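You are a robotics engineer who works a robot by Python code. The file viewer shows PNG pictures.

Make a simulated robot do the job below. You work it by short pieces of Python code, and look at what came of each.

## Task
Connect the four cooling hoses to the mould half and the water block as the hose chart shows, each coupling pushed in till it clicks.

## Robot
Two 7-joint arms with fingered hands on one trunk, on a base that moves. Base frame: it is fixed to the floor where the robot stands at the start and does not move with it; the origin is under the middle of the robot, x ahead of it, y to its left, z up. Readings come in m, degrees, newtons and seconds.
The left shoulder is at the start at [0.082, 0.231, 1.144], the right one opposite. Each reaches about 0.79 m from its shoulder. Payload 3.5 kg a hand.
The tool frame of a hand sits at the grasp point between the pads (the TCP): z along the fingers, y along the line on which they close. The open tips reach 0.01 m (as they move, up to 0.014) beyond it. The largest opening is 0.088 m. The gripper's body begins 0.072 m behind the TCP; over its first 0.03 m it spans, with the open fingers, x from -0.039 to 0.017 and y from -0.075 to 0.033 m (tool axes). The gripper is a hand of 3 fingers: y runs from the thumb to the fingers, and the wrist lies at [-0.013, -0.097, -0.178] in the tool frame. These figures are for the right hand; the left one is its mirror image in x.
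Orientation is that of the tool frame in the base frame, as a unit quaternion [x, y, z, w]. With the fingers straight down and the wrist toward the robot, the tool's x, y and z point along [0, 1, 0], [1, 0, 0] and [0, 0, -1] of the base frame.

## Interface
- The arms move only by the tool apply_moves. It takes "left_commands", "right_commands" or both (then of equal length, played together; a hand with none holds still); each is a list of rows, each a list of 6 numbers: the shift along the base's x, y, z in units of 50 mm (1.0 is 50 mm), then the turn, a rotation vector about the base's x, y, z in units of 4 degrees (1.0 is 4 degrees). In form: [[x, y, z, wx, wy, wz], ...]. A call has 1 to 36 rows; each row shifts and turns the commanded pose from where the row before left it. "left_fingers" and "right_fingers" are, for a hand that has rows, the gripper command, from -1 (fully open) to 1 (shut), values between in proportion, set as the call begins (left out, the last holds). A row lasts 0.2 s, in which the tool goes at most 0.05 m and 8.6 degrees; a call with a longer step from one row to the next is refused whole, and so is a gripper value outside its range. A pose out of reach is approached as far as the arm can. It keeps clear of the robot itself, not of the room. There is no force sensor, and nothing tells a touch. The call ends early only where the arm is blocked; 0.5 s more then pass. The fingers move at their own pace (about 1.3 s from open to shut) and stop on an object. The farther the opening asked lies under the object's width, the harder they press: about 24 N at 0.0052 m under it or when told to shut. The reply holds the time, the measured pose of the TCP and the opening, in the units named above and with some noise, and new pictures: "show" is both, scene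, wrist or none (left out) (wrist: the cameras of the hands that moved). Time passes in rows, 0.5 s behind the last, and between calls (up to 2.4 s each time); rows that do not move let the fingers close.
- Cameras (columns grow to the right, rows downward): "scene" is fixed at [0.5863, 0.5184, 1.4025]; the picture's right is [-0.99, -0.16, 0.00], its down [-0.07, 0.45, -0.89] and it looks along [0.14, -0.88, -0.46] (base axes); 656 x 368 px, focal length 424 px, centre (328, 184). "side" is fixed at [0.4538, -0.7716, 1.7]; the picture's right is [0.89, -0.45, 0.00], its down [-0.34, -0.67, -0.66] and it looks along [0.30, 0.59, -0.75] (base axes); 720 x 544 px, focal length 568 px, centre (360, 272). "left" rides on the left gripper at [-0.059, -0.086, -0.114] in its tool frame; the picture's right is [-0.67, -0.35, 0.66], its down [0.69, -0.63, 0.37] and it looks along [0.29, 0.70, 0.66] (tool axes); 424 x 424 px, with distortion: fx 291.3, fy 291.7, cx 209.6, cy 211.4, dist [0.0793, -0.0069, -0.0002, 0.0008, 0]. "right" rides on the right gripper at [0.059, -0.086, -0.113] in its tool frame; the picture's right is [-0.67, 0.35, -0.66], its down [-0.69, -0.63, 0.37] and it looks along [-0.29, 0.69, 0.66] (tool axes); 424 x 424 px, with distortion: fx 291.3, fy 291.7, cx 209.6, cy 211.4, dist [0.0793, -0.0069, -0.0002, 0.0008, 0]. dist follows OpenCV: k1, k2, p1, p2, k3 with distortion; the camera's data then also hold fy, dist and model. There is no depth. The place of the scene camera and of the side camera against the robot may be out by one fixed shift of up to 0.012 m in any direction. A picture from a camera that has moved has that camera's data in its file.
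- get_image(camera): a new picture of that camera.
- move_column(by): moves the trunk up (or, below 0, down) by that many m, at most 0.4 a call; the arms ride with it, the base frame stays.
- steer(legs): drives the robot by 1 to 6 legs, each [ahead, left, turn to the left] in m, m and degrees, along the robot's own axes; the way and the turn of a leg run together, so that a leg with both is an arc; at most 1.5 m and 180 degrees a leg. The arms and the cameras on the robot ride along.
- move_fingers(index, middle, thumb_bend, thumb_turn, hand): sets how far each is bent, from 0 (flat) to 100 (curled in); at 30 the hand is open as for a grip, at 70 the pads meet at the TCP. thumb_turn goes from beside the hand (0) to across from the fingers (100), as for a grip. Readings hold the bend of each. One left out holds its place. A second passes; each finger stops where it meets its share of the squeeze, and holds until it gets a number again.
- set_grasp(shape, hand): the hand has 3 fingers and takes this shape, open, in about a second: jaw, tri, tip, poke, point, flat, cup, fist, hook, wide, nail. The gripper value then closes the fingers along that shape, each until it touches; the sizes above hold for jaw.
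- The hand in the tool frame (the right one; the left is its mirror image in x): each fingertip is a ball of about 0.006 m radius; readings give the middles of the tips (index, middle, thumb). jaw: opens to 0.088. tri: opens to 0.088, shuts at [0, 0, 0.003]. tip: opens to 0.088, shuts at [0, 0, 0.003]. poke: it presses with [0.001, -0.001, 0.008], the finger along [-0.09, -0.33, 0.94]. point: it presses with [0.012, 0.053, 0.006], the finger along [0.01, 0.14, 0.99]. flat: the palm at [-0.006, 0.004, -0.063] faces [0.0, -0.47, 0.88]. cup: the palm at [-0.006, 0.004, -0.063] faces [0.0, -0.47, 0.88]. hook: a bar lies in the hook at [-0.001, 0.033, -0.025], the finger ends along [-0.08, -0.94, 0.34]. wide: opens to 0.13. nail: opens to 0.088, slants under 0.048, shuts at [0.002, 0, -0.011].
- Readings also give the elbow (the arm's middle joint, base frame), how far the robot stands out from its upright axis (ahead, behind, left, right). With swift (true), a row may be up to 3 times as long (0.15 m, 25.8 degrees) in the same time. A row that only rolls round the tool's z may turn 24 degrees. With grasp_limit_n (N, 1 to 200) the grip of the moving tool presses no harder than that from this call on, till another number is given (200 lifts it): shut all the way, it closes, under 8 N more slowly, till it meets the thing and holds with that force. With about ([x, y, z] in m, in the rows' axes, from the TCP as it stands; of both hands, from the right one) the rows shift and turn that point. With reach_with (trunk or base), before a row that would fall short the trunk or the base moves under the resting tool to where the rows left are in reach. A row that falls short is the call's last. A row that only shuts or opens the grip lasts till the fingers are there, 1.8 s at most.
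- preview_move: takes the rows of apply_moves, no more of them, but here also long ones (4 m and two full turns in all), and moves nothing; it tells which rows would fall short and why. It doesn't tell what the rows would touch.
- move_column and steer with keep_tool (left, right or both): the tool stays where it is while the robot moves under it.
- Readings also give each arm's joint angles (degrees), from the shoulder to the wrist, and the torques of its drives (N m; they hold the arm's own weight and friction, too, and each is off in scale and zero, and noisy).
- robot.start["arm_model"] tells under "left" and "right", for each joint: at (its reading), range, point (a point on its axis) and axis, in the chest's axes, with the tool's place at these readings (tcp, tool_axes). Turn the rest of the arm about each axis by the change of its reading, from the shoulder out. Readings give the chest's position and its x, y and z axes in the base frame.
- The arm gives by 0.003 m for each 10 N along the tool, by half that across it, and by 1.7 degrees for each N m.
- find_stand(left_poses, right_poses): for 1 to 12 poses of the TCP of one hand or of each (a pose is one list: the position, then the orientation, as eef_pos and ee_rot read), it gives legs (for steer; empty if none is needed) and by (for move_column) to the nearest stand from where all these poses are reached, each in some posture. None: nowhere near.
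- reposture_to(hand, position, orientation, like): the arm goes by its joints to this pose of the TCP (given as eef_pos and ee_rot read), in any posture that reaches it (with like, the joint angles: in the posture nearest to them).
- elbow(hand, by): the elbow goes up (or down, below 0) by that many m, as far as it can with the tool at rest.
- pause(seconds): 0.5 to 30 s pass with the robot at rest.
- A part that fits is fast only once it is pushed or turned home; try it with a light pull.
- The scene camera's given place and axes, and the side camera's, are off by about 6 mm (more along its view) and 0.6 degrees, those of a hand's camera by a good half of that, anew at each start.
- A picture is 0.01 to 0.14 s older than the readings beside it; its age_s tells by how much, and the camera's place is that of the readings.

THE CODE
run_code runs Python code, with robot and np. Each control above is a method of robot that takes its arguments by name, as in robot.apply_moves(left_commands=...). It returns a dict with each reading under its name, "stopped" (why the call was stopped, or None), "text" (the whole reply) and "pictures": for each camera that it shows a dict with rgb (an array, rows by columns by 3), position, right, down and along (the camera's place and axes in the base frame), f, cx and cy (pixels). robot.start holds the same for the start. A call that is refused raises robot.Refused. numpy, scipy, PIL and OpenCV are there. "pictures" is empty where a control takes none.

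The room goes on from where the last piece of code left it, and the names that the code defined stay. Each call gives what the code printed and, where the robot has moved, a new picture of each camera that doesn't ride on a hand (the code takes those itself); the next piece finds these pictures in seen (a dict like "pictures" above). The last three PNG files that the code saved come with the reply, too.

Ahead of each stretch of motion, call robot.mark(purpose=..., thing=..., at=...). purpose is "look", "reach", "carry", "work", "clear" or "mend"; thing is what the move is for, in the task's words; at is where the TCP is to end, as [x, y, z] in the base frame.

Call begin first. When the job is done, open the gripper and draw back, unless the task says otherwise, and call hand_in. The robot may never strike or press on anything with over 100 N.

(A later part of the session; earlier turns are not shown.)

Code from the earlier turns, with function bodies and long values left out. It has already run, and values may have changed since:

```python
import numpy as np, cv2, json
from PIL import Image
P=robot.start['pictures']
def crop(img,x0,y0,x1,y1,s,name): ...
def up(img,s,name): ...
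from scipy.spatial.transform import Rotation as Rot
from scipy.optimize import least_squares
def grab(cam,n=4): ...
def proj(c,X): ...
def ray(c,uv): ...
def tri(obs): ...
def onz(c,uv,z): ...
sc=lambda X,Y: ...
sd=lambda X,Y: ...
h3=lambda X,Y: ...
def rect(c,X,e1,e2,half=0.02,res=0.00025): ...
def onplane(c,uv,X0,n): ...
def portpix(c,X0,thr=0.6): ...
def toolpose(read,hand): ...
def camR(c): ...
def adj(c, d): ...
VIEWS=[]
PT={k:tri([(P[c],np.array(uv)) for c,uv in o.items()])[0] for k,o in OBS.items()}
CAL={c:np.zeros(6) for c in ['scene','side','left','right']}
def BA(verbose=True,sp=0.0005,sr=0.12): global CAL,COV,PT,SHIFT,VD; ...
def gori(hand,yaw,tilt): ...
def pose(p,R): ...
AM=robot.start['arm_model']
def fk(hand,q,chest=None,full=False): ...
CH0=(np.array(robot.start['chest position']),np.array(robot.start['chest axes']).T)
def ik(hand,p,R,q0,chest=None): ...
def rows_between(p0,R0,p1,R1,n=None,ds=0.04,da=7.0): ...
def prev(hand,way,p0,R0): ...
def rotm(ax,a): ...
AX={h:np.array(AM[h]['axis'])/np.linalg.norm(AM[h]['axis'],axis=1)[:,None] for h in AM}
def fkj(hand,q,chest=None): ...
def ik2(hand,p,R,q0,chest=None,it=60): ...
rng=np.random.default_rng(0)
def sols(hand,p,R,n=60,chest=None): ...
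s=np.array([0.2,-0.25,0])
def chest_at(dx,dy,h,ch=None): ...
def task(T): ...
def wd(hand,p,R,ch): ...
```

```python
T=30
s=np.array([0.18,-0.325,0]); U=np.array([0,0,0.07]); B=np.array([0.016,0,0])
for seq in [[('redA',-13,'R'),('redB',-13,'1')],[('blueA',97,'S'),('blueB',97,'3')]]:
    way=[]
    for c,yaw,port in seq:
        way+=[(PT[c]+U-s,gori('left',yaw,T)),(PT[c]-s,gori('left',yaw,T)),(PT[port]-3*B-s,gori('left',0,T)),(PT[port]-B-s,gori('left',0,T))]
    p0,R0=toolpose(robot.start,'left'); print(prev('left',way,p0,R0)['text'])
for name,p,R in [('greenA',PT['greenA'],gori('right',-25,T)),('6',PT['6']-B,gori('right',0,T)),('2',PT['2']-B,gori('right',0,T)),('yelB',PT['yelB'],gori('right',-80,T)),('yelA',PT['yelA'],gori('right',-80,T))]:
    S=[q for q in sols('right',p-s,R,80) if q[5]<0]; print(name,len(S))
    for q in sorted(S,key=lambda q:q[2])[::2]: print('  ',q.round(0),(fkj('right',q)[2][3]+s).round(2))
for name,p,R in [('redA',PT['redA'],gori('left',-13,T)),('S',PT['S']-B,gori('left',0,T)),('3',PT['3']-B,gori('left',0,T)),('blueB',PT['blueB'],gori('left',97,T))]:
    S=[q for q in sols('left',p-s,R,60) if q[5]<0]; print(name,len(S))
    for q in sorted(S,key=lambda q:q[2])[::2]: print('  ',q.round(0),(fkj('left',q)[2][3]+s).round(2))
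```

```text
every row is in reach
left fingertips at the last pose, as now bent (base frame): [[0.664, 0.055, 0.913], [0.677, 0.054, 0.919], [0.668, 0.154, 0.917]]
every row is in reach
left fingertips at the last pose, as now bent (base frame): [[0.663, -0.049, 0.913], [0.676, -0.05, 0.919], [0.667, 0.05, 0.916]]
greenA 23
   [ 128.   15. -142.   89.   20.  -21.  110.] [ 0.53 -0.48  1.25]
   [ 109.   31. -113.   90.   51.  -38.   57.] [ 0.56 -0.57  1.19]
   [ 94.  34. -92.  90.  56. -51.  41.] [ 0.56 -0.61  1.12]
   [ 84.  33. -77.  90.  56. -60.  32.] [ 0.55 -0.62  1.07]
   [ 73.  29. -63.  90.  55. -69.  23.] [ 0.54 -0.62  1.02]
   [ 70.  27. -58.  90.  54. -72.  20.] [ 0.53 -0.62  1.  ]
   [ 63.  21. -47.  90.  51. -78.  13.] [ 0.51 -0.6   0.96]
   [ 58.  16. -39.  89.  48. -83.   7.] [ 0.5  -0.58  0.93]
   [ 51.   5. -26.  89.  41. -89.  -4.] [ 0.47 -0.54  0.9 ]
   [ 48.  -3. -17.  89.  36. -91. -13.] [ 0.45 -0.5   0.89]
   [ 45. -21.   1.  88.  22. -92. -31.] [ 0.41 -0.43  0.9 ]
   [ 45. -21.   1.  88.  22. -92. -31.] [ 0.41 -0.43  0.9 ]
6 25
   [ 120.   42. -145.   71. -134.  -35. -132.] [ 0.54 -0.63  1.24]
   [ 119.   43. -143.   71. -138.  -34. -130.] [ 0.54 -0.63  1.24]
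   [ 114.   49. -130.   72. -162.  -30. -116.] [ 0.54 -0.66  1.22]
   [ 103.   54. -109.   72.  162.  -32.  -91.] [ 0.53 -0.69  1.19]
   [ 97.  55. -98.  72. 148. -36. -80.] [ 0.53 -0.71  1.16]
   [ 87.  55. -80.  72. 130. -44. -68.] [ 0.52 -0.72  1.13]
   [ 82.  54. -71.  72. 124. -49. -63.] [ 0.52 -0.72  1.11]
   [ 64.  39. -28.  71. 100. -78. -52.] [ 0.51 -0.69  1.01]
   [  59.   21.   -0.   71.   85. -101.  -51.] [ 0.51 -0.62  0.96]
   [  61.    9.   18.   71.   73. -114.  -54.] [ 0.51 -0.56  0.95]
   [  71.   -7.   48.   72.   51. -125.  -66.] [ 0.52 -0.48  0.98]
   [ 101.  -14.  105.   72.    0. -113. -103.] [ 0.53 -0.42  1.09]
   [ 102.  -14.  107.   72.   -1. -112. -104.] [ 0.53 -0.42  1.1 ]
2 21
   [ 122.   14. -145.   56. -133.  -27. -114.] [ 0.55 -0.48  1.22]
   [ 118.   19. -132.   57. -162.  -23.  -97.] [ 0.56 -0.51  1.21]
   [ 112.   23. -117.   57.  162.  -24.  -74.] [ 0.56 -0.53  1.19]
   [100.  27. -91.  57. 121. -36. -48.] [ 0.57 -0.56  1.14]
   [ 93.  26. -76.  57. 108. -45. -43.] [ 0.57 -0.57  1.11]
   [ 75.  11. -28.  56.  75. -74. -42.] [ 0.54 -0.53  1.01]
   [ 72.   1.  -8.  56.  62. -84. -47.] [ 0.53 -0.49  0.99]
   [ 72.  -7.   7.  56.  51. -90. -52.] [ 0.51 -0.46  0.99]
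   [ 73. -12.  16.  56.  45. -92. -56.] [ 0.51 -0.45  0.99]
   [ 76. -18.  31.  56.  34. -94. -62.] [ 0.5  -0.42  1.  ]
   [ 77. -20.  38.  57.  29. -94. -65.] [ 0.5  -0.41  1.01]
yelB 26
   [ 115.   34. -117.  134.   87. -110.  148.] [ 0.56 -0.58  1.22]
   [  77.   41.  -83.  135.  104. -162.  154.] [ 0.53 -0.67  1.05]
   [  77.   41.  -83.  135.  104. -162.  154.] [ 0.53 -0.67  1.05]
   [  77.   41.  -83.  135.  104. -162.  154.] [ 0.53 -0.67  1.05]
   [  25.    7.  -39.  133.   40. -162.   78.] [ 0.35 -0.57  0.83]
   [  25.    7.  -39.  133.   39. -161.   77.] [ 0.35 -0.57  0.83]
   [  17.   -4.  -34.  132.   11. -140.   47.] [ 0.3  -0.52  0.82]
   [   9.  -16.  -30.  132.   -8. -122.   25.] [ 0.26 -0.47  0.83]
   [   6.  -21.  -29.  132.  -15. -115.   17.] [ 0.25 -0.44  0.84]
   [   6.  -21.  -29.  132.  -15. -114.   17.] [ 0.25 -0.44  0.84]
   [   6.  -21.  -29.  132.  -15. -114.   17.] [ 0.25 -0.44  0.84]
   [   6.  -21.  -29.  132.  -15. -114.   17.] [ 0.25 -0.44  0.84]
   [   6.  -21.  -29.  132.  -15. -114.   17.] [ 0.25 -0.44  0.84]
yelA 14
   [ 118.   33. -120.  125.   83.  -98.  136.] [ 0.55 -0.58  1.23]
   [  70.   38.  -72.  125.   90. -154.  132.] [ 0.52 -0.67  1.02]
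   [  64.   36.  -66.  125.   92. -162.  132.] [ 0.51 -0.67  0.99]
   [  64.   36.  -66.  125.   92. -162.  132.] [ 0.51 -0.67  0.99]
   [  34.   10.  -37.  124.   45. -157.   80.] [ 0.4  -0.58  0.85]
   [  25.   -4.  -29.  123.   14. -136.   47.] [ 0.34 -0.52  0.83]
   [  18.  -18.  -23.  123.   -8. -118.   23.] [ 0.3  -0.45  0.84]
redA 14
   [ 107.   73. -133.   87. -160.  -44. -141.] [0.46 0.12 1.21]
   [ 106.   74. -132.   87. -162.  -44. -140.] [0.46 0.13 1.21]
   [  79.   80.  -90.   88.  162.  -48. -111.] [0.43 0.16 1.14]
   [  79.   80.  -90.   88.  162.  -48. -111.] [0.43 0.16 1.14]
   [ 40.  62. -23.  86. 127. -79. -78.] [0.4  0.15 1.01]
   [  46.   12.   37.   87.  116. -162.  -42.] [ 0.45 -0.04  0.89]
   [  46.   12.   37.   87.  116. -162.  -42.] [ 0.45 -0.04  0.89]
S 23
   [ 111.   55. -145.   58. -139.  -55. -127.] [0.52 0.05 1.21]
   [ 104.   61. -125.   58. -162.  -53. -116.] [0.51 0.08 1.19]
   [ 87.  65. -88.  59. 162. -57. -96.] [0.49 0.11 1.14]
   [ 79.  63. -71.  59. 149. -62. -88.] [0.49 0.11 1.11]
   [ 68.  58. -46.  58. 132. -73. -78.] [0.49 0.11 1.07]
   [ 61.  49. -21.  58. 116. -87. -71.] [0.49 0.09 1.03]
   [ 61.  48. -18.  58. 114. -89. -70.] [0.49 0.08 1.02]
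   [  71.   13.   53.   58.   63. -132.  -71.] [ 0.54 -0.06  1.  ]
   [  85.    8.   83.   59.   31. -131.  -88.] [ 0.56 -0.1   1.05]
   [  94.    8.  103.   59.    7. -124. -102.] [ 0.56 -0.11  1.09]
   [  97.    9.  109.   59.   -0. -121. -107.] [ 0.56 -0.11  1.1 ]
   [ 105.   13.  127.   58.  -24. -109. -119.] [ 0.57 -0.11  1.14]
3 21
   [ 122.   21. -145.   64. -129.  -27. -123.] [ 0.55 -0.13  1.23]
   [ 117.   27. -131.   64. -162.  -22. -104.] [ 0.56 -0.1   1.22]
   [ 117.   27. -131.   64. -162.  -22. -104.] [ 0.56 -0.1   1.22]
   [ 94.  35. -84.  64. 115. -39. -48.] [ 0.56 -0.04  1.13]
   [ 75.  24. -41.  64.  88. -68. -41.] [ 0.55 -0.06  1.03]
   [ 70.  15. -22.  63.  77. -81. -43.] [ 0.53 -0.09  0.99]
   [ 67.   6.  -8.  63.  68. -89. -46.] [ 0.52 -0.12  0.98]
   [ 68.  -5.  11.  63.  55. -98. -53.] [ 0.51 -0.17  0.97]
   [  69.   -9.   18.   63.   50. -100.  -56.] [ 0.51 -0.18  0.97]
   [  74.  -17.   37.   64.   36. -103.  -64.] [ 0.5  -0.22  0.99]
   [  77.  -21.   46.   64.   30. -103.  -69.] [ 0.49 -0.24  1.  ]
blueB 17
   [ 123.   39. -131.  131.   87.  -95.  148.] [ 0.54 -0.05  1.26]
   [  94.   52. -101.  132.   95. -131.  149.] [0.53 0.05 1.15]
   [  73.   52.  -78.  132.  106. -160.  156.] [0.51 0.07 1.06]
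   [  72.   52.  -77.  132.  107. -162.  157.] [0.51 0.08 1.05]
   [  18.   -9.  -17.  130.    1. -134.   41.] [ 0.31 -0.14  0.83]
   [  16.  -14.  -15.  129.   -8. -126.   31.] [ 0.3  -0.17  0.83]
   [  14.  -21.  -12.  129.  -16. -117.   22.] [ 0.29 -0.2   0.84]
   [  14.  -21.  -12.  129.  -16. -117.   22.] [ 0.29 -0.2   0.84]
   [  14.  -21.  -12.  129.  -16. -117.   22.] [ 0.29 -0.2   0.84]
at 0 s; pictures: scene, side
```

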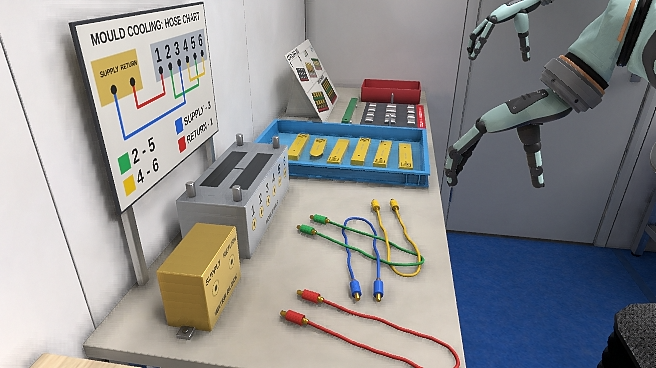

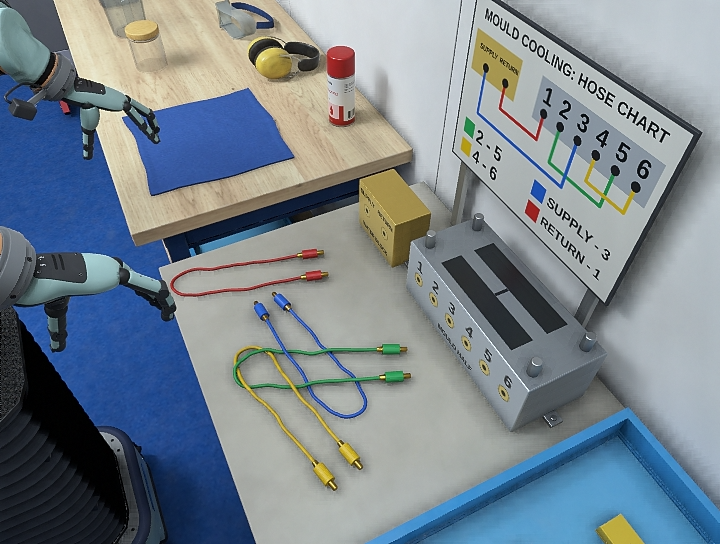

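```python
robot.mark(purpose='reach',thing='red hose coupling',at=[0.733,-0.025,0.862])
r=robot.steer(legs=[[0.18,-0.32,0]]); print(r['text']); LAST=r
def show(*pics,s=2,name='a.png'):
    ims=[cv2.resize(p['rgb'] if isinstance(p,dict) else p,None,fx=s,fy=s,interpolation=cv2.INTER_CUBIC) for p in pics]
    H=max(i.shape[0] for i in ims); Image.fromarray(np.hstack([np.pad(i,((0,H-i.shape[0]),(0,0),(0,0))) for i in ims])).save(name)
def shot(cam): return dict(robot.get_image(camera=cam)['pictures'][cam])
L1=shot('left');R1=shot('right'); show(L1,R1)
for i in range(3):
    a=shot('left'); print(a['position'],a['along'],a['right'],a['age_s'])
```

```text
time_s: 2.9
left_eef_pos: [0.645, -0.2951, 1.1773]
left_ee_rot: [0.709, 0.705, 0.0, -0.001]
left_width: 0.0877
left_shape: jaw
left_bend: [30.0, 30.0, 30.0, 97.0]
left_fingertips: [[-0.0055, 0.049, 0.0023], [0.0091, 0.0502, 0.0036], [-0.0002, -0.0501, 0.0009]]
left_joint angles: [128.8, 51.9, -74.5, 105.3, 125.1, -110.7, 118.1]
left_joint torques: [15.12, 3.66, 2.39, -3.19, -0.48, -0.03, 0.13]
left_elbow: [0.4965, -0.0032, 1.3125]
right_eef_pos: [0.5734, -0.696, 1.2519]
right_ee_rot: [0.71, 0.704, 0.0, -0.002]
right_width: 0.0876
right_shape: jaw
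right_bend: [30.0, 30.0, 30.0, 97.0]
right_fingertips: [[0.0049, 0.0497, 0.0026], [-0.0091, 0.0499, 0.0035], [0.0001, -0.0499, 0.0016]]
right_joint angles: [40.2, 133.8, -1.5, 102.3, 152.0, -87.4, 45.7]
right_joint torques: [4.61, 7.02, 3.77, -2.78, -0.04, 0.16, -0.02]
right_elbow: [0.2219, -0.7789, 1.3235]
trunk travel left (down, up): [-0.2, 0.255]
robot x, y, heading: [0.1761, -0.3184, -0.3]
stands out: [0.53, 0.235, 0.374, 0.538]
chest position: [0.2032, -0.3214, 1.1222]
chest axes: [[0.9848, -0.0065, -0.1736], [0.0068, 1.0, 0.0015], [0.1736, -0.0027, 0.9848]]
[ 0.5582 -0.3519  1.29  ] [ 0.695   0.2826 -0.6611] [-0.3538 -0.666  -0.6566] 0.015
[ 0.5582 -0.3519  1.29  ] [ 0.695   0.2826 -0.6611] [-0.3538 -0.666  -0.6566] 0.015
[ 0.5582 -0.3519  1.29  ] [ 0.695   0.2826 -0.6611] [-0.3538 -0.666  -0.6566] 0.015
at 3 s; pictures: scene, side, a.png
```

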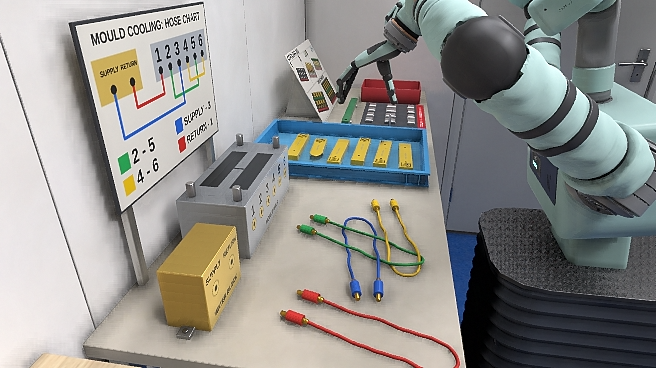

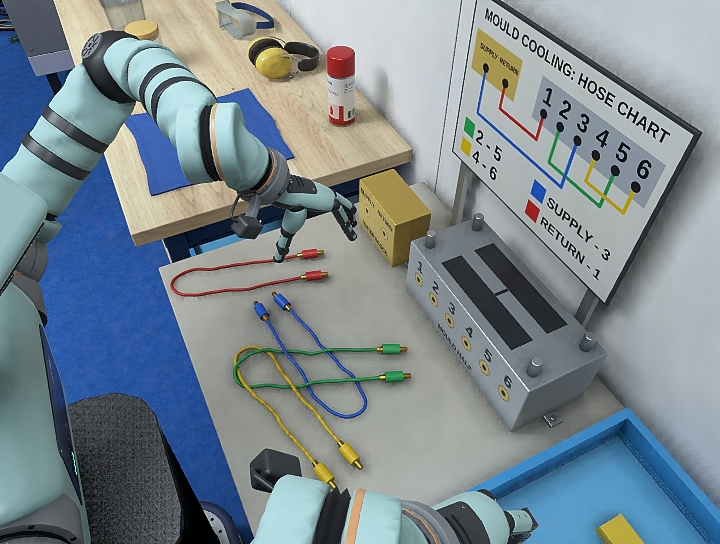

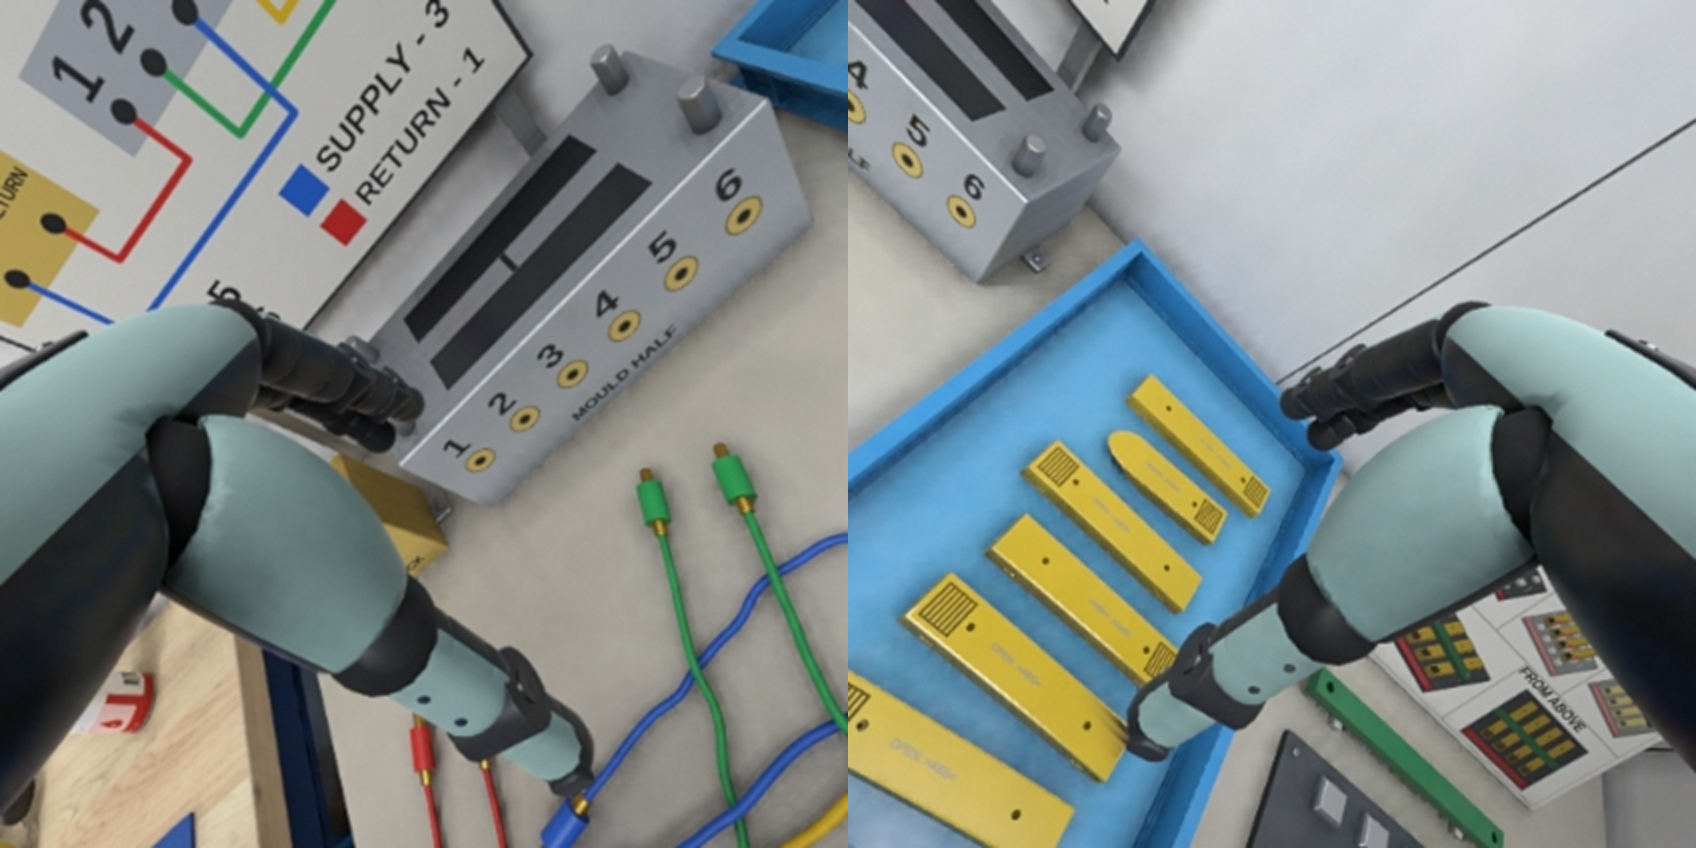

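```python
def cal(cam,pic): return adj(pic,CAL[cam])
def add_view(cam,pic,ports,extra={},sig=0.15):
    c=cal(cam,pic); ob={}; pats=[]
    for k in ports:
        uv=portpix(c,PT[k]); X=onplane(c,uv,PT[k],np.array([1.,0,0])); uv=portpix(c,X); X=onplane(c,uv,PT[k],np.array([1.,0,0]))
        ob[k]=(uv,sig); pats.append(rect(c,X,np.array([0,-1.,0]),np.array([0,0,-1.])))
        print(cam,k,uv.round(1),'off mm',((X-PT[k])*1e3).round(1))
    ob.update({k:(np.array(v),0.6) for k,v in extra.items()})
    VIEWS.append(dict(cam=cam,pic=pic,obs=ob)); return np.hstack(pats)
h2=lambda X,Y:((X+.5)/2-.5,(Y+.5)/2-.5)
a=add_view('left',L1,'123456',dict(greenA=h2(653,501),greenB=h2(733,479),mTR=h2(768,97),mBR=h2(814,222),mTL=h2(402,465),redA=h2(422,748)))
b=add_view('right',R1,'56',dict(mTR=h2(1027-848,206),mBR=h2(977-848,284)))
Image.fromarray(np.hstack([a,b])).save('a.png')
BA()
```

```text
left 1 [239.7 230. ] off mm [ 0.  -0.5  2.9]
left 2 [261.9 209.2] off mm [0.  0.  2.7]
left 3 [285.9 186.9] off mm [0.  0.4 2.4]
left 4 [311.8 162.8] off mm [0.  0.8 2.1]
left 5 [340.2 136.6] off mm [0.  1.1 1.7]
left 6 [371.4 107.7] off mm [0.  1.3 1.5]
right 5 [29.2 79.8] off mm [ 0.  -1.8  6. ]
right 6 [ 56.1 105.5] off mm [ 0.  -1.1  5.8]
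0 scene rms 0.33 worst redB 0.77 
1 side rms 0.4 worst mBR 1.38 
2 left rms 0.32 worst redA 0.82 [-0.08 -0.    0.13 -0.02 -0.06  0.  ]
3 right rms 0.46 worst wbBL 1.23 [ 0.05 -0.08  0.    0.06  0.02  0.05]
4 left rms 0.29 worst mTL 1.11 [ 0.04 -0.02 -0.08 -0.01  0.02 -0.06]
5 right rms 0.39 worst mTR 1.03 [-0.07  0.12 -0.06 -0.05 -0.06 -0.09]
scene [-3.9 -3.8  2.3] [ 0.05 -0.07 -0.17] +- [3.8 3.4 3.7]
side [3.9 5.3 2.7] [ 0.2   0.47 -0.62] +- [4.  3.8 3.3]
left [-0.9 -0.6  3.1] [-0.22 -0.23 -0.39] +- [2.2 2.1 2.8]
right [-0.7  1.1 -4. ] [ 0.06 -0.23 -0.25] +- [2.1 2.2 2.9]
S [ 0.8692 -0.0136  0.9157] [3.1 2.5 2.9]
R [ 0.8686 -0.0876  0.9157] [3.1 2.4 2.9]
1 [ 0.868  -0.2206  0.9154] [3.1 2.3 2.9]
2 [ 0.8676 -0.2727  0.9154] [3.1 2.3 2.9]
3 [ 0.8673 -0.3247  0.9153] [3.1 2.3 2.9]
4 [ 0.8669 -0.3767  0.9153] [3.1 2.3 2.9]
5 [ 0.8665 -0.4287  0.9154] [3.1 2.3 2.9]
6 [ 0.8661 -0.4807  0.9154] [3.1 2.3 2.9]
at 3 s; pictures: a.png
```

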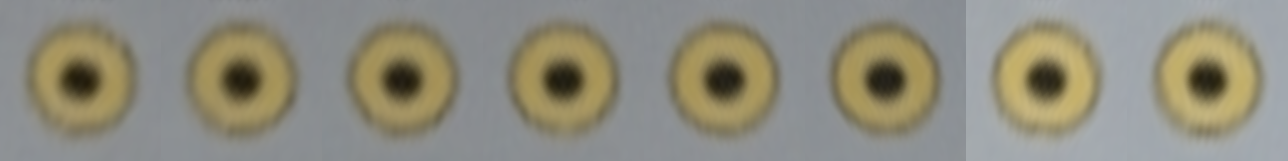

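```python
from scipy.spatial import ConvexHull
DIM=dict(rs=0.010,hl=0.016,rn=0.0045,ln=0.015,rf=0.0045,lf=0.011)
TH=np.linspace(0,2*np.pi,28,endpoint=False)
def circ(C,a,t,r):
    e1=np.cross(a,[0.13,0.21,1.]); e1/=np.linalg.norm(e1); e2=np.cross(a,e1)
    return C+a*t+r*(np.outer(np.cos(TH),e1)+np.outer(np.sin(TH),e2))
def parts(C,a,D):
    return dict(s=[circ(C,a,-D['hl'],D['rs']),circ(C,a,D['hl'],D['rs'])],
                n=[circ(C,a,D['hl'],D['rn']),circ(C,a,D['hl']+D['ln']-0.0015,D['rn']),circ(C,a,D['hl']+D['ln'],D['rn']-0.0015)],
                f=[circ(C,a,-D['hl'],D['rf']),circ(C,a,-D['hl']-D['lf'],D['rf'])])
def cover(c,C,a,D,UV,sig):
    cv={}
    for k,cs in parts(C,a,D).items():
        E=ConvexHull(proj(c,np.vstack(cs))).equations
        d=(UV@E[:,:2].T+E[:,2]).max(1); cv[k]=1/(1+np.exp(np.clip(d/sig,-30,30)))
    t=(c['position']-C)@a; s=cv['s'].copy()
    if t>D['hl']: s=s*(1-cv['n'])
    if t<-D['hl']: s=s*(1-cv['f'])
    u=np.clip(cv['s']+cv['n']+cv['f'],0,1)
    return s,u
def feat(img,col):
    R,Gc,Bc=[img[...,i].astype(float) for i in range(3)]
    y=np.clip(((R+Gc-2*Bc)/(R+Gc+2*Bc+40)-0.10)/0.25,0,1)
    if col=='red': s=np.clip(((R-Gc)/(R+Gc+20)-0.10)/0.36,0,1)
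    elif col=='green': s=np.clip(((Gc-R)/(R+Gc+20)-0.06)/0.36,0,1)
    elif col=='blue': s=np.clip(((Bc-R)/(R+Bc+20)-0.06)/0.36,0,1)
    else: s=y
    return s,np.maximum(s,y)
def axis_of(yaw,pitch): 
    y,p=np.radians([yaw,pitch]); return np.array([np.cos(y)*np.cos(p),np.sin(y)*np.cos(p),np.sin(p)])
def yp(a): return np.degrees(np.arctan2(a[1],a[0])),np.degrees(np.arcsin(a[2]/np.linalg.norm(a)))
def prep(c,C,a,col,D,margin=4,occ=None,useu=True):
    pts=proj(c,np.vstack(sum(parts(C,a,D).values(),[]))); H,W=c['rgb'].shape[:2]
    x0,y0=np.maximum(np.floor(pts.min(0))-margin-1,0).astype(int); x1,y1=np.minimum(np.ceil(pts.max(0))+margin+1,[W-1,H-1]).astype(int)
    X,Y=np.meshgrid(np.arange(x0,x1+1),np.arange(y0,y1+1)); UV=np.stack([X.ravel(),Y.ravel()],1).astype(float)
    E=ConvexHull(pts).equations; keep=(UV@E[:,:2].T+E[:,2]).max(1)<margin
    hose=proj(c,C-a*(D['hl']+D['lf']+np.linspace(0.0015,0.02,10))[:,None]); rad=0.0055*c['f']/np.linalg.norm(C-c['position'])
    keep&=np.linalg.norm(UV[:,None]-hose[None],axis=2).min(1)>rad
    if occ is not None: keep&=~occ[Y.ravel(),X.ravel()]
    UV=UV[keep]; s,u=feat(c['rgb'],col); ii=UV.astype(int)
    return dict(c=c,UV=UV,s=s[ii[:,1],ii[:,0]],u=u[ii[:,1],ii[:,0]],col=col,useu=useu)
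def resid(v,C,a,D,sig=0.45):
    s,u=cover(v['c'],C,a,D,v['UV'],sig)
    if v['col']=='yellow': return u-v['u']
    return np.r_[s-v['s'],0.6*(u-v['u'])] if v['useu'] else s-v['s']
def fitc(cams,col,C,yaw,pitch=0,fitdim=False,zfix=None,occs=None,prior=None,useu=True,fixpitch=True):
    D=dict(DIM); keys=list(D); x=np.r_[np.array(C)*1e3,yaw,pitch,[D[k]*1e3 for k in keys] if fitdim else []]
    un=lambda x:(x[:3]/1e3,axis_of(x[3],x[4]),(dict(zip(keys,x[5:]/1e3)) if fitdim else D))
    for sig in (1.2,0.45,0.45):
        C,a,Dd=un(x); V=[prep(c,C,a,col,Dd,occ=None if occs is None else occs[i],useu=useu if np.isscalar(useu) else useu[i]) for i,c in enumerate(cams)]
        def f(x):
            C,a,Dd=un(x); r=[resid(v,C,a,Dd,sig) for v in V]
            if fixpitch: r.append([(x[4]-pitch)*3])
            if zfix is not None: r.append([(x[2]-zfix*1e3)*10])
            if prior is not None: r.append(prior(C,a))
            return np.concatenate(r)
        def jac(x):
            f0=f(x); return np.stack([(f(x+0.03*e)-f0)/0.03 for e in np.eye(len(x))],1)
        s=least_squares(f,x,jac,loss='soft_l1',f_scale=0.5,max_nfev=25); x=s.x
    return un(x)
def overlay(c,C,a,D=None,half=None,size=420,marks=[],center=None):
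    D=D or DIM; m=proj(c,C if center is None else center)[0]; half=half or 0.045*c['f']/np.linalg.norm(C-c['position']); s=size/(2*half)
    M=np.array([[s,0,size/2-m[0]*s],[0,s,size/2-m[1]*s]]); im=cv2.warpAffine(c['rgb'],M,(size,size),flags=cv2.INTER_CUBIC)
    tf=lambda p:(p-m)*s+size/2
    for k,cs in parts(C,a,D).items():
        p=tf(proj(c,np.vstack(cs))); h=p[ConvexHull(p).vertices]
        cv2.polylines(im,[np.round(h*16).astype(np.int32)],True,(255,255,255) if k=='s' else (0,255,255),1,cv2.LINE_AA,4)
    for X in marks:
        X=np.atleast_2d(X); p=tf(proj(c,X))
        if len(X)>1: cv2.polylines(im,[np.round(p*16).astype(np.int32)],True,(255,0,255),1,cv2.LINE_AA,4)
        else: cv2.drawMarker(im,tuple(int(v) for v in np.round(p[0])),(255,0,255),cv2.MARKER_CROSS,10,1)
    return im
def grid(ims,n,name='a.png'):
    ims=list(ims)
    while len(ims)%n: ims.append(np.zeros_like(ims[0]))
    Image.fromarray(np.vstack([np.hstack(ims[i:i+n]) for i in range(0,len(ims),n)])).save(name)
def V(i): return adj(VIEWS[i]['pic'],CAL[VIEWS[i]['cam']]+VD.get(i,0))
ims=[]
for k,col,yaw,vs in[('redA','red',-13,[0,1,2]),('redB','red',-13,[0,1,2,3]),('greenB','green',-22,[0,1,3,4]),('blueA','blue',97,[0,1,2])]:
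    cs=[V(i) for i in vs]; C,a,D=fitc(cs,col,PT[k],yaw,fitdim=True); print(k,C.round(4),np.round(yp(a),1),{k:round(v*1e3,1) for k,v in D.items()})
    ims+=[overlay(c,C,a,D,size=330) for c in cs]
grid(ims,4)
```

```text
redA [ 0.7344 -0.0234  0.8597] [-16.3   0. ] {'rs': np.float64(8.5), 'hl': np.float64(14.8), 'rn': np.float64(3.9), 'ln': np.float64(13.5), 'rf': np.float64(4.2), 'lf': np.float64(7.8)}
redB [ 0.7185 -0.0809  0.8593] [-15.7   2.1] {'rs': np.float64(8.5), 'hl': np.float64(14.4), 'rn': np.float64(3.7), 'ln': np.float64(12.9), 'rf': np.float64(2.5), 'lf': np.float64(234.9)}
greenB [ 0.7479 -0.3509  0.8596] [-21.3  -0. ] {'rs': np.float64(8.4), 'hl': np.float64(13.9), 'rn': np.float64(3.2), 'ln': np.float64(13.8), 'rf': np.float64(4.7), 'lf': np.float64(6.2)}
blueA [ 0.638  -0.115   0.8596] [103.4   1.5] {'rs': np.float64(8.9), 'hl': np.float64(14.0), 'rn': np.float64(3.9), 'ln': np.float64(14.2), 'rf': np.float64(2.1), 'lf': np.float64(307.3)}
at 3 s; pictures: a.png
```

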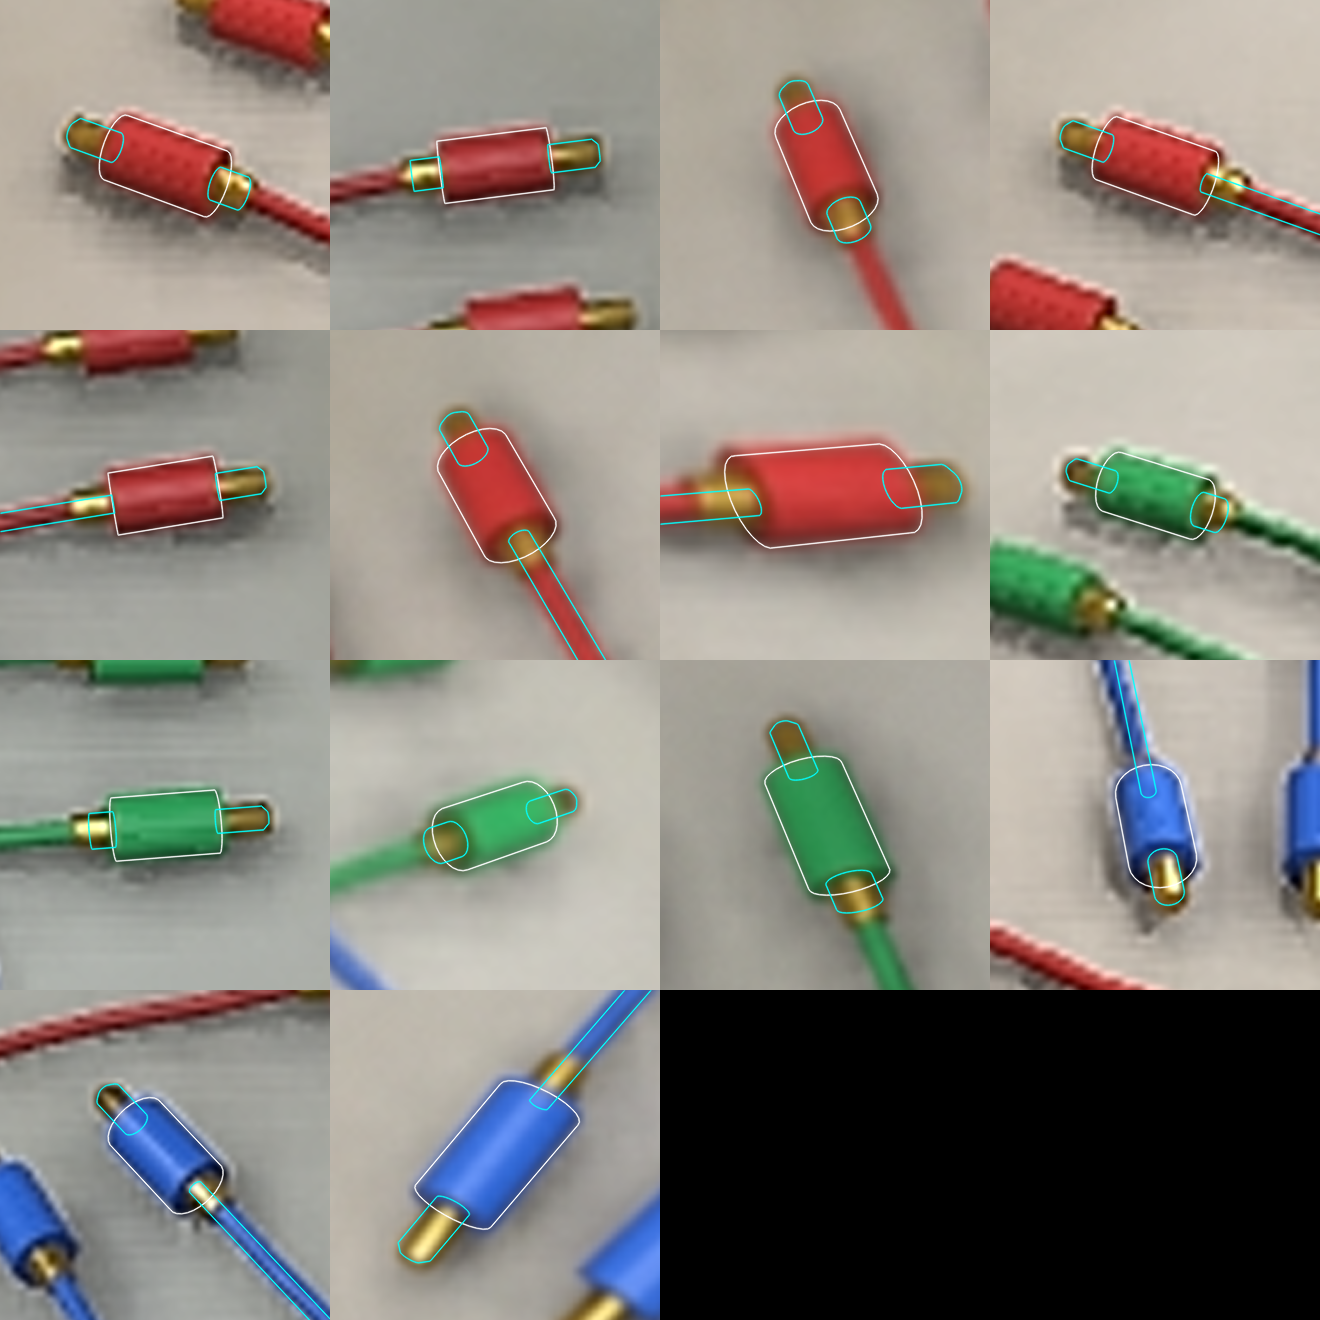

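```python
DIM.update(rs=0.009,hl=0.015,rn=0.0042,ln=0.014,rf=0.0043,lf=0.010)
from scipy.spatial.transform import Slerp
CPL={}
for k,col,yaw,vs in[('redA','red',-13,[0,1,2]),('redB','red',-13,[0,1,2,3]),('greenA','green',-22,[0,1,3,4]),('greenB','green',-22,[0,1,3,4]),('blueA','blue',100,[0,1,2]),('blueB','blue',97,[0,1,2]),('yelA','yellow',-80,[0,1,3]),('yelB','yellow',-80,[0,1,3])]:
    C,a,D=fitc([V(i) for i in vs],col,PT[k],yaw); CPL[k]=(C,yp(a)[0]); print(k,C.round(4),np.round(yp(a),1))
CMD={h:toolpose(LAST,h) for h in('left','right')}
def bez(P_,t):
    P_=[np.array(p,float) for p in P_]
    while len(P_)>1: P_=[(1-t)*a+t*b for a,b in zip(P_[:-1],P_[1:])]
    return P_[0]
def path(p0,R0,p1,R1,via=(),ds=0.04,da=7.5,n=None,rspan=(0,1),ease=True):
    ts=np.linspace(0,1,201); pts=np.array([bez([p0,*via,p1],t) for t in ts]); L=np.r_[0,np.cumsum(np.linalg.norm(np.diff(pts,axis=0),axis=1))]
    rv=Rot.from_matrix(R1@R0.T).as_rotvec()
    def make(n):
        out=[]
        for i in range(1,n+1):
            u=i/n; u=(0.4*u+0.6*(3*u*u-2*u**3)) if ease else u
            p=np.array([np.interp(u*L[-1],L,pts[:,j]) for j in range(3)]) if L[-1]>1e-9 else np.array(p1,float)
            w=np.clip((u-rspan[0])/(rspan[1]-rspan[0]),0,1); out.append((p,Rot.from_rotvec(rv*w).as_matrix()@R0))
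        return out
    if n: return make(n)
    for n in range(1,200):
        o=make(n); rw=np.array(torows((p0,R0),o))
        if np.linalg.norm(rw[:,:3],axis=1).max()*0.05<=ds+1e-9 and np.linalg.norm(rw[:,3:],axis=1).max()*4<=da: return o
def torows(start,way):
    p0,R0=start; rows=[]
    for p,R in way:
        rows.append([float(v) for v in np.r_[(p-p0)/0.05,np.degrees(Rot.from_matrix(R@R0.T).as_rotvec())/4]]); p0,R0=p,R
    return rows
def gval(w): return float(np.clip(1-2*w/0.088,-1,1))
def status(r,h):
    p,R=toolpose(r,h); e=(p-CMD[h][0])*1e3; er=np.degrees(Rot.from_matrix(R@CMD[h][1].T).as_rotvec())
    print(h,'t',r['time_s'],'pos',p.round(4),'err mm',e.round(1),'deg',er.round(2),'w',r[h+'_width'],'stop',r['stopped'])
    print('   q',r[h+'_joint angles'],'tq',r[h+'_joint torques'],'elbow',r[h+'_elbow'],'tips',r[h+'_fingertips'])
def play(left=None,right=None,lf=None,rf=None,preview=False,**kw):
    global LAST
    ways={h:list(w) for h,w in(('left',left),('right',right)) if w}; n=max(len(w) for w in ways.values()); args=dict(kw)
    for h,w in ways.items():
        w+= [w[-1]]*(n-len(w)); args[h+'_commands']=torows(CMD[h],w)
    if preview:
        r=robot.preview_move(**args); print(r['text']); return r
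    if lf is not None: args['left_fingers']=lf
    if rf is not None: args['right_fingers']=rf
    r=robot.apply_moves(**args); LAST=r
    for h,w in ways.items(): CMD[h]=w[-1]; status(r,h)
    if r['stopped']: print(r['text'])
    return r
C,yaw=CPL['redA']; Rg=gori('left',yaw,30); a=axis_of(yaw,0)
pre=C-0.025*a+[0,0,0.06]
wayL=path(*CMD['left'],pre,Rg,via=[pre+[-0.04,-0.03,0.12]]); print(len(wayL)); play(left=wayL,preview=True)
for yw,tl,p in[(-50,20,[0.66,-0.43,1.02]),(-25,30,[0.72,-0.40,0.98])]:
    play(right=path(*CMD['right'],np.array(p),gori('right',yw,tl)),preview=True)
```

```text
redA [ 0.7343 -0.0234  0.8596] [-16.3  -0. ]
redB [ 0.7177 -0.0808  0.8598] [-16.  -0.]
greenA [ 0.7701 -0.2998  0.8599] [-25.   -0.1]
greenB [ 0.7478 -0.3508  0.8594] [-21.3  -0.1]
blueA [ 0.6379 -0.1151  0.8595] [104.3  -0. ]
blueB [ 0.5949 -0.1203  0.8606] [95.  -0.1]
yelA [ 0.6196 -0.4391  0.8584] [-77.3  -0. ]
yelB [ 0.5717 -0.4502  0.8577] [-76.9  -0. ]
19
every row is in reach
left fingertips at the last pose, as now bent (base frame): [[0.692, -0.059, 0.917], [0.703, -0.064, 0.923], [0.723, 0.034, 0.92]]
right hand would fall short: row 11, 12 (row 11: joint 2 at its end (1 is at the shoulder); short by 0.009 m and 1.0 degrees; another posture of the arm reaches the last pose; with reach_with the robot looks for a place from which the rows are in reach)
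right fingertips at the last pose, as now bent (base frame): [[0.694, -0.395, 1.018], [0.704, -0.405, 1.022], [0.621, -0.462, 1.021]]
right hand would fall short: row 12, 13, 14 (row 12: joint 1, 2 at its end (1 is at the shoulder); short by 0.029 m and 5.0 degrees; another posture of the arm reaches the last pose; with reach_with the robot looks for a place from which the rows are in reach)
right fingertips at the last pose, as now bent (base frame): [[0.737, -0.354, 0.978], [0.749, -0.358, 0.984], [0.699, -0.445, 0.982]]
at 3 s; pictures: scene, side
```

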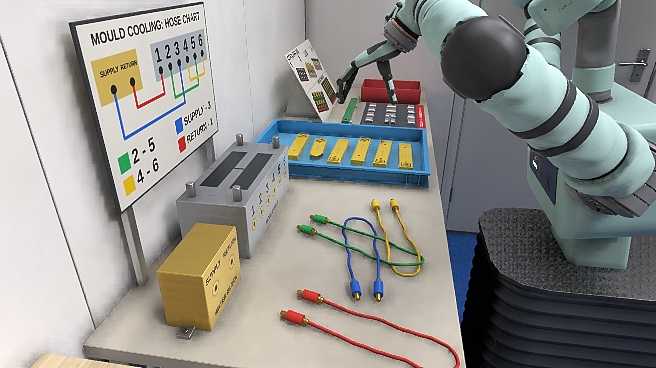

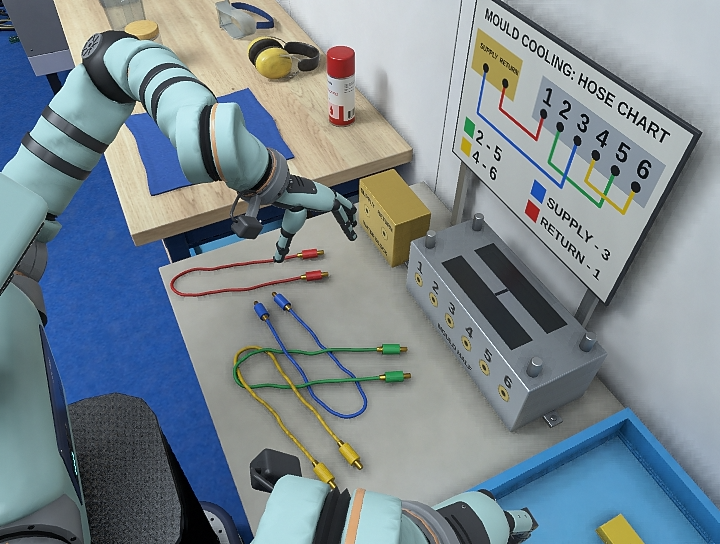

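```python
robot.mark(purpose='reach',thing='red hose coupling',at=[float(v) for v in C])
play(left=wayL[:12]); L2=shot('left')
play(left=wayL[12:],lf=gval(0.040)); L3=shot('left')
show(L2,L3)
for p in (L2,L3): print({k:proj(cal('left',p),PT[k])[0].round(0) for k in 'SR123456'})
```

```text
left t 5.8 pos [ 0.6816 -0.0826  1.0249] err mm [ 3.   0.1 -1.3] deg [-0.12 -0.28 -0.08] w 0.0877 stop None
   q [63.4, 90.4, -42.2, 118.4, 116.5, -53.7, -18.3] tq [11.99, 5.97, 2.79, -1.41, -0.1, 0.28, 0.19] elbow [0.3729, 0.1959, 1.161] tips [[-0.0055, 0.049, 0.0023], [0.0091, 0.0502, 0.0036], [-0.0002, -0.0501, 0.0009]]
left t 8.4 pos [ 0.7092 -0.0135  0.9235] err mm [-1.1  2.8  3.9] deg [-0.17 -0.18  0.01] w 0.0395 stop None
   q [46.8, 78.8, -34.9, 93.9, 142.2, -72.7, -82.5] tq [12.61, 8.06, 3.12, -0.19, 0.3, 0.22, 0.11] elbow [0.384, 0.1898, 1.0864] tips [[-0.0054, 0.0254, 0.0024], [0.0085, 0.0257, 0.0037], [-0.0003, -0.0265, 0.003]]
{'S': array([236., 426.]), 'R': array([225., 340.]), '1': array([213., 236.]), '2': array([209., 205.]), '3': array([206., 178.]), '4': array([203., 154.]), '5': array([201., 132.]), '6': array([198., 113.])}
{'S': array([195., 467.]), 'R': array([166., 372.]), '1': array([139., 283.]), '2': array([132., 261.]), '3': array([127., 244.]), '4': array([122., 229.]), '5': array([118., 217.]), '6': array([114., 206.])}
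at 8 s; pictures: scene, side, a.png
```

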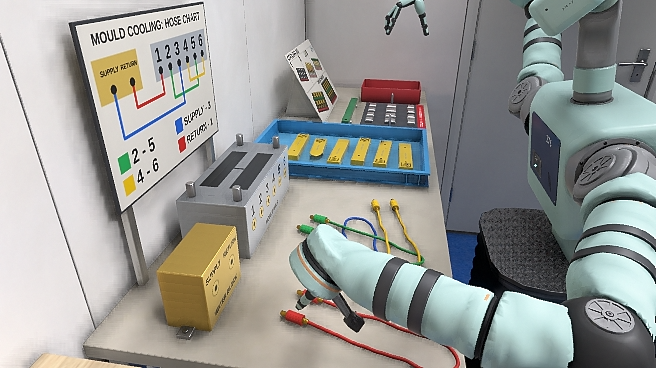

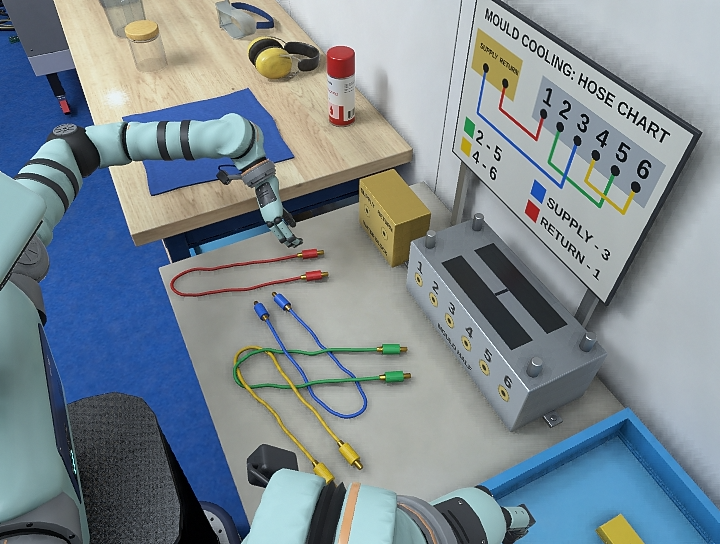

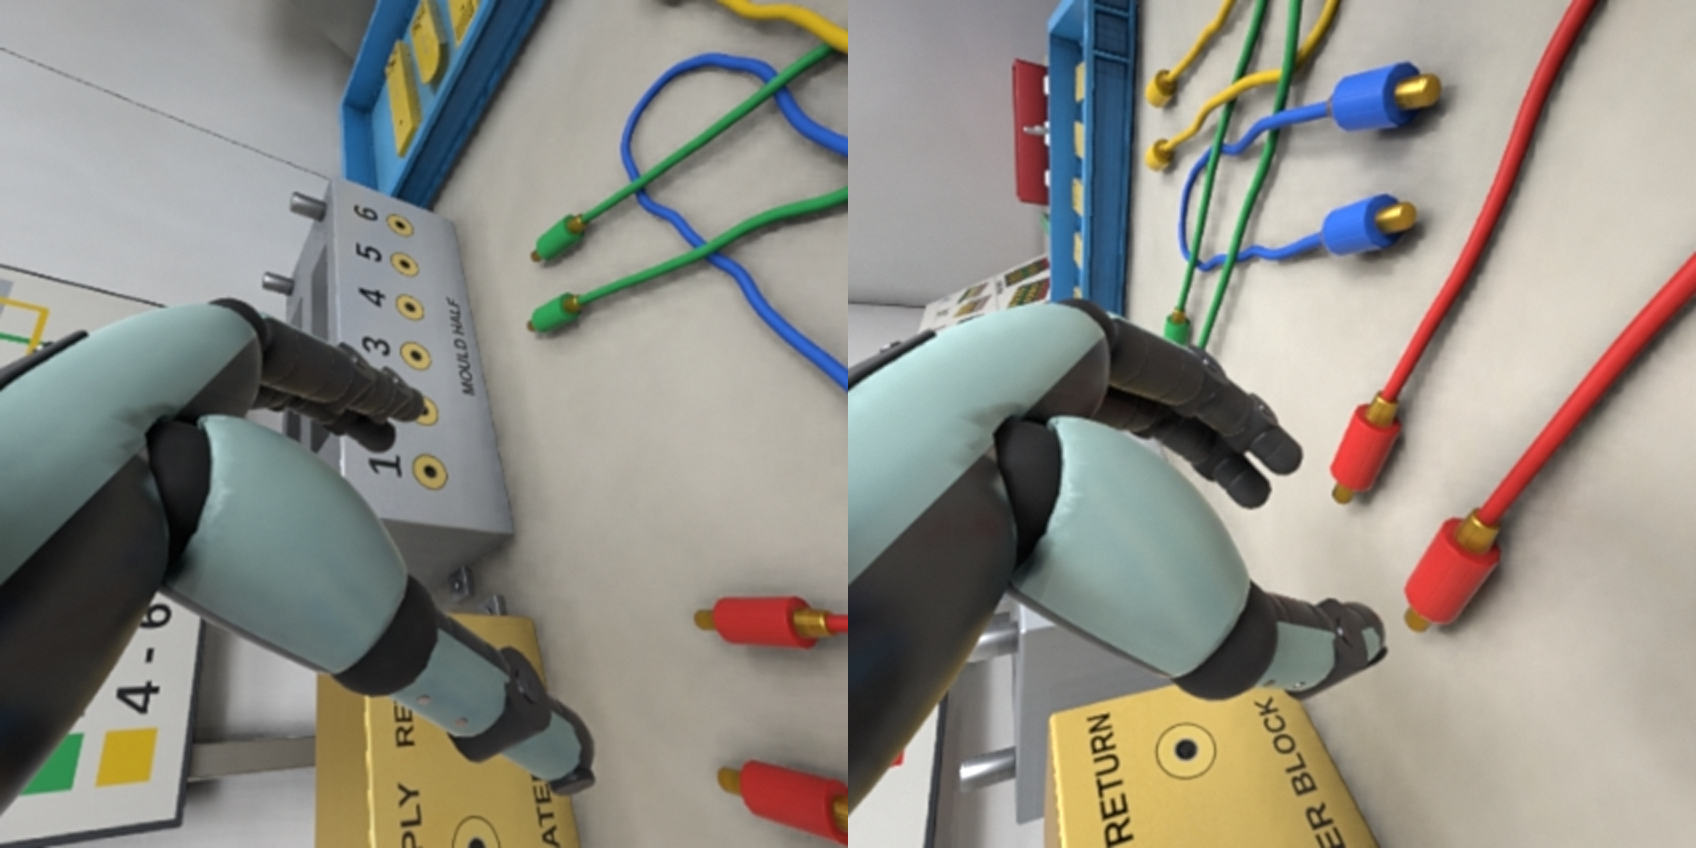

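```python
print(LAST['text'])
def tool_from_cam(hand,pic):
    p0,R0=toolpose(robot.start,hand); c0=P[hand]; Rc=R0.T@camR(c0); pc=R0.T@(c0['position']-p0)
    R=camR(pic)@Rc.T; return pic['position']-R@pc,R
for p in (L2,L3,shot('left')):
    t=tool_from_cam('left',p); print(t[0].round(4),p['age_s'])
a1=add_view('left',L2,'13456'); a2=add_view('left',L3,'R')
Image.fromarray(np.hstack([a1,a2])).save('a.png')
```

```text
time_s: 8.4
left_eef_pos: [0.7092, -0.0135, 0.9235]
left_ee_rot: [0.956, -0.137, 0.258, 0.038]
left_width: 0.0395
left_shape: jaw
left_bend: [52.0, 52.0, 52.0, 100.0]
left_fingertips: [[-0.0054, 0.0254, 0.0024], [0.0085, 0.0257, 0.0037], [-0.0003, -0.0265, 0.003]]
left_joint angles: [46.8, 78.8, -34.9, 93.9, 142.2, -72.7, -82.5]
left_joint torques: [12.61, 8.06, 3.12, -0.19, 0.3, 0.22, 0.11]
left_elbow: [0.384, 0.1898, 1.0864]
right_eef_pos: [0.5743, -0.6944, 1.2516]
right_ee_rot: [0.71, 0.705, 0.0, -0.001]
right_width: 0.0876
right_shape: jaw
right_bend: [30.0, 30.0, 30.0, 97.0]
right_fingertips: [[0.0049, 0.0497, 0.0026], [-0.0091, 0.0499, 0.0035], [0.0001, -0.0499, 0.0016]]
right_joint angles: [40.2, 133.8, -1.5, 102.3, 151.9, -87.4, 45.7]
right_joint torques: [4.02, 6.87, 3.17, -3.2, -0.07, 0.1, -0.05]
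right_elbow: [0.2219, -0.7789, 1.3235]
left joints allow a turn about the tool's z of: [180.0, -60.0]
trunk travel left (down, up): [-0.2, 0.255]
robot x, y, heading: [0.176, -0.3183, -0.3]
stands out: [0.549, 0.235, 0.576, 0.536]
chest position: [0.2021, -0.3182, 1.1221]
chest axes: [[0.9849, -0.0067, -0.1732], [0.0068, 1.0, -0.0001], [0.1732, -0.001, 0.9849]]
[ 0.681  -0.0858  1.0248] 0.042
[ 0.7079 -0.0145  0.9238] 0.033
[ 0.7079 -0.0145  0.9238] 0.033
left 1 [214.6 235.3] off mm [ 0.  -1.1 -2.6]
left 3 [207.6 177.4] off mm [ 0.  -1.9 -2.8]
left 4 [204.6 153.2] off mm [ 0.  -2.5 -2.7]
left 5 [201.9 131.6] off mm [ 0.  -2.9 -2.7]
left 6 [199.6 112.1] off mm [ 0.  -3.5 -2.8]
left R [168.5 374.3] off mm [ 0.   3.2 -1.3]
at 8 s; pictures: a.png
```

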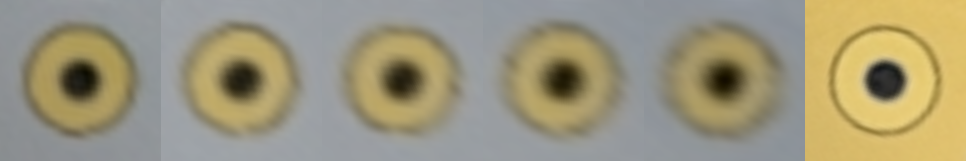

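```python
r=robot.pause(seconds=0.5); LAST=r; status(r,'left'); print(r['right_eef_pos'],r['chest position'],r['chest axes'])
L3b=shot('left'); print(tool_from_cam('left',L3b)[0].round(4)); print(portpix(cal('left',L3),PT['R']),portpix(cal('left',L3b),PT['R']))
print(robot.preview_move(left_commands=[[0,0,0,0,0,0]])['text'])
p,R=CMD['left']; print([(p+R@np.array(t)).round(4) for t in r['left_fingertips']])
p,R=toolpose(r,'left'); print([(p+R@np.array(t)).round(4) for t in r['left_fingertips']])
for h in('left','right'):
    p0,R0=toolpose(robot.start,h); print(h,R0.T@(P[h]['position']-p0))
p,R=toolpose(r,'left'); print(R.T@(L3b['position']-p), R.T@camR(L3b))
```

```text
left t 8.9 pos [ 0.7092 -0.0136  0.9233] err mm [-1.1  2.7  3.7] deg [-0.17 -0.18  0.01] w 0.0395 stop None
   q [46.8, 78.8, -34.9, 93.9, 142.2, -72.7, -82.5] tq [13.48, 8.2, 3.13, -0.11, 0.25, 0.29, 0.09] elbow [0.3858, 0.1918, 1.0861] tips [[-0.0054, 0.0254, 0.0024], [0.0085, 0.0257, 0.0037], [-0.0003, -0.0265, 0.003]]
[0.5744, -0.6944, 1.2515] [0.2022, -0.3182, 1.1221] [[0.9848, -0.0067, -0.1733], [0.0068, 1.0, -0.0002], [0.1733, -0.001, 0.9849]]
[ 0.7079 -0.0146  0.9236]
[168.53474558 374.31630432] [168.39951112 374.56194666]
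every row is in reach
left fingertips at the last pose, as now bent (base frame): [[0.699, -0.038, 0.916], [0.71, -0.041, 0.923], [0.718, 0.012, 0.918]]
[array([ 0.6999, -0.0397,  0.9149]), array([ 0.712 , -0.0436,  0.9207]), array([0.719 , 0.0088, 0.9169])]
[array([ 0.6987, -0.037 ,  0.9186]), array([ 0.7108, -0.0409,  0.9244]), array([0.7179, 0.0115, 0.9205])]
left [-0.05917711 -0.08698373 -0.1134    ]
right [ 0.05966262 -0.08768786 -0.11474468]
[-0.06006349 -0.08591262 -0.11387998] [[-0.67056376  0.68414448  0.28686334]
 [-0.34620538 -0.63058933  0.69462143]
 [ 0.65611438  0.36647432  0.65970485]]
at 9 s; pictures: scene, side
```

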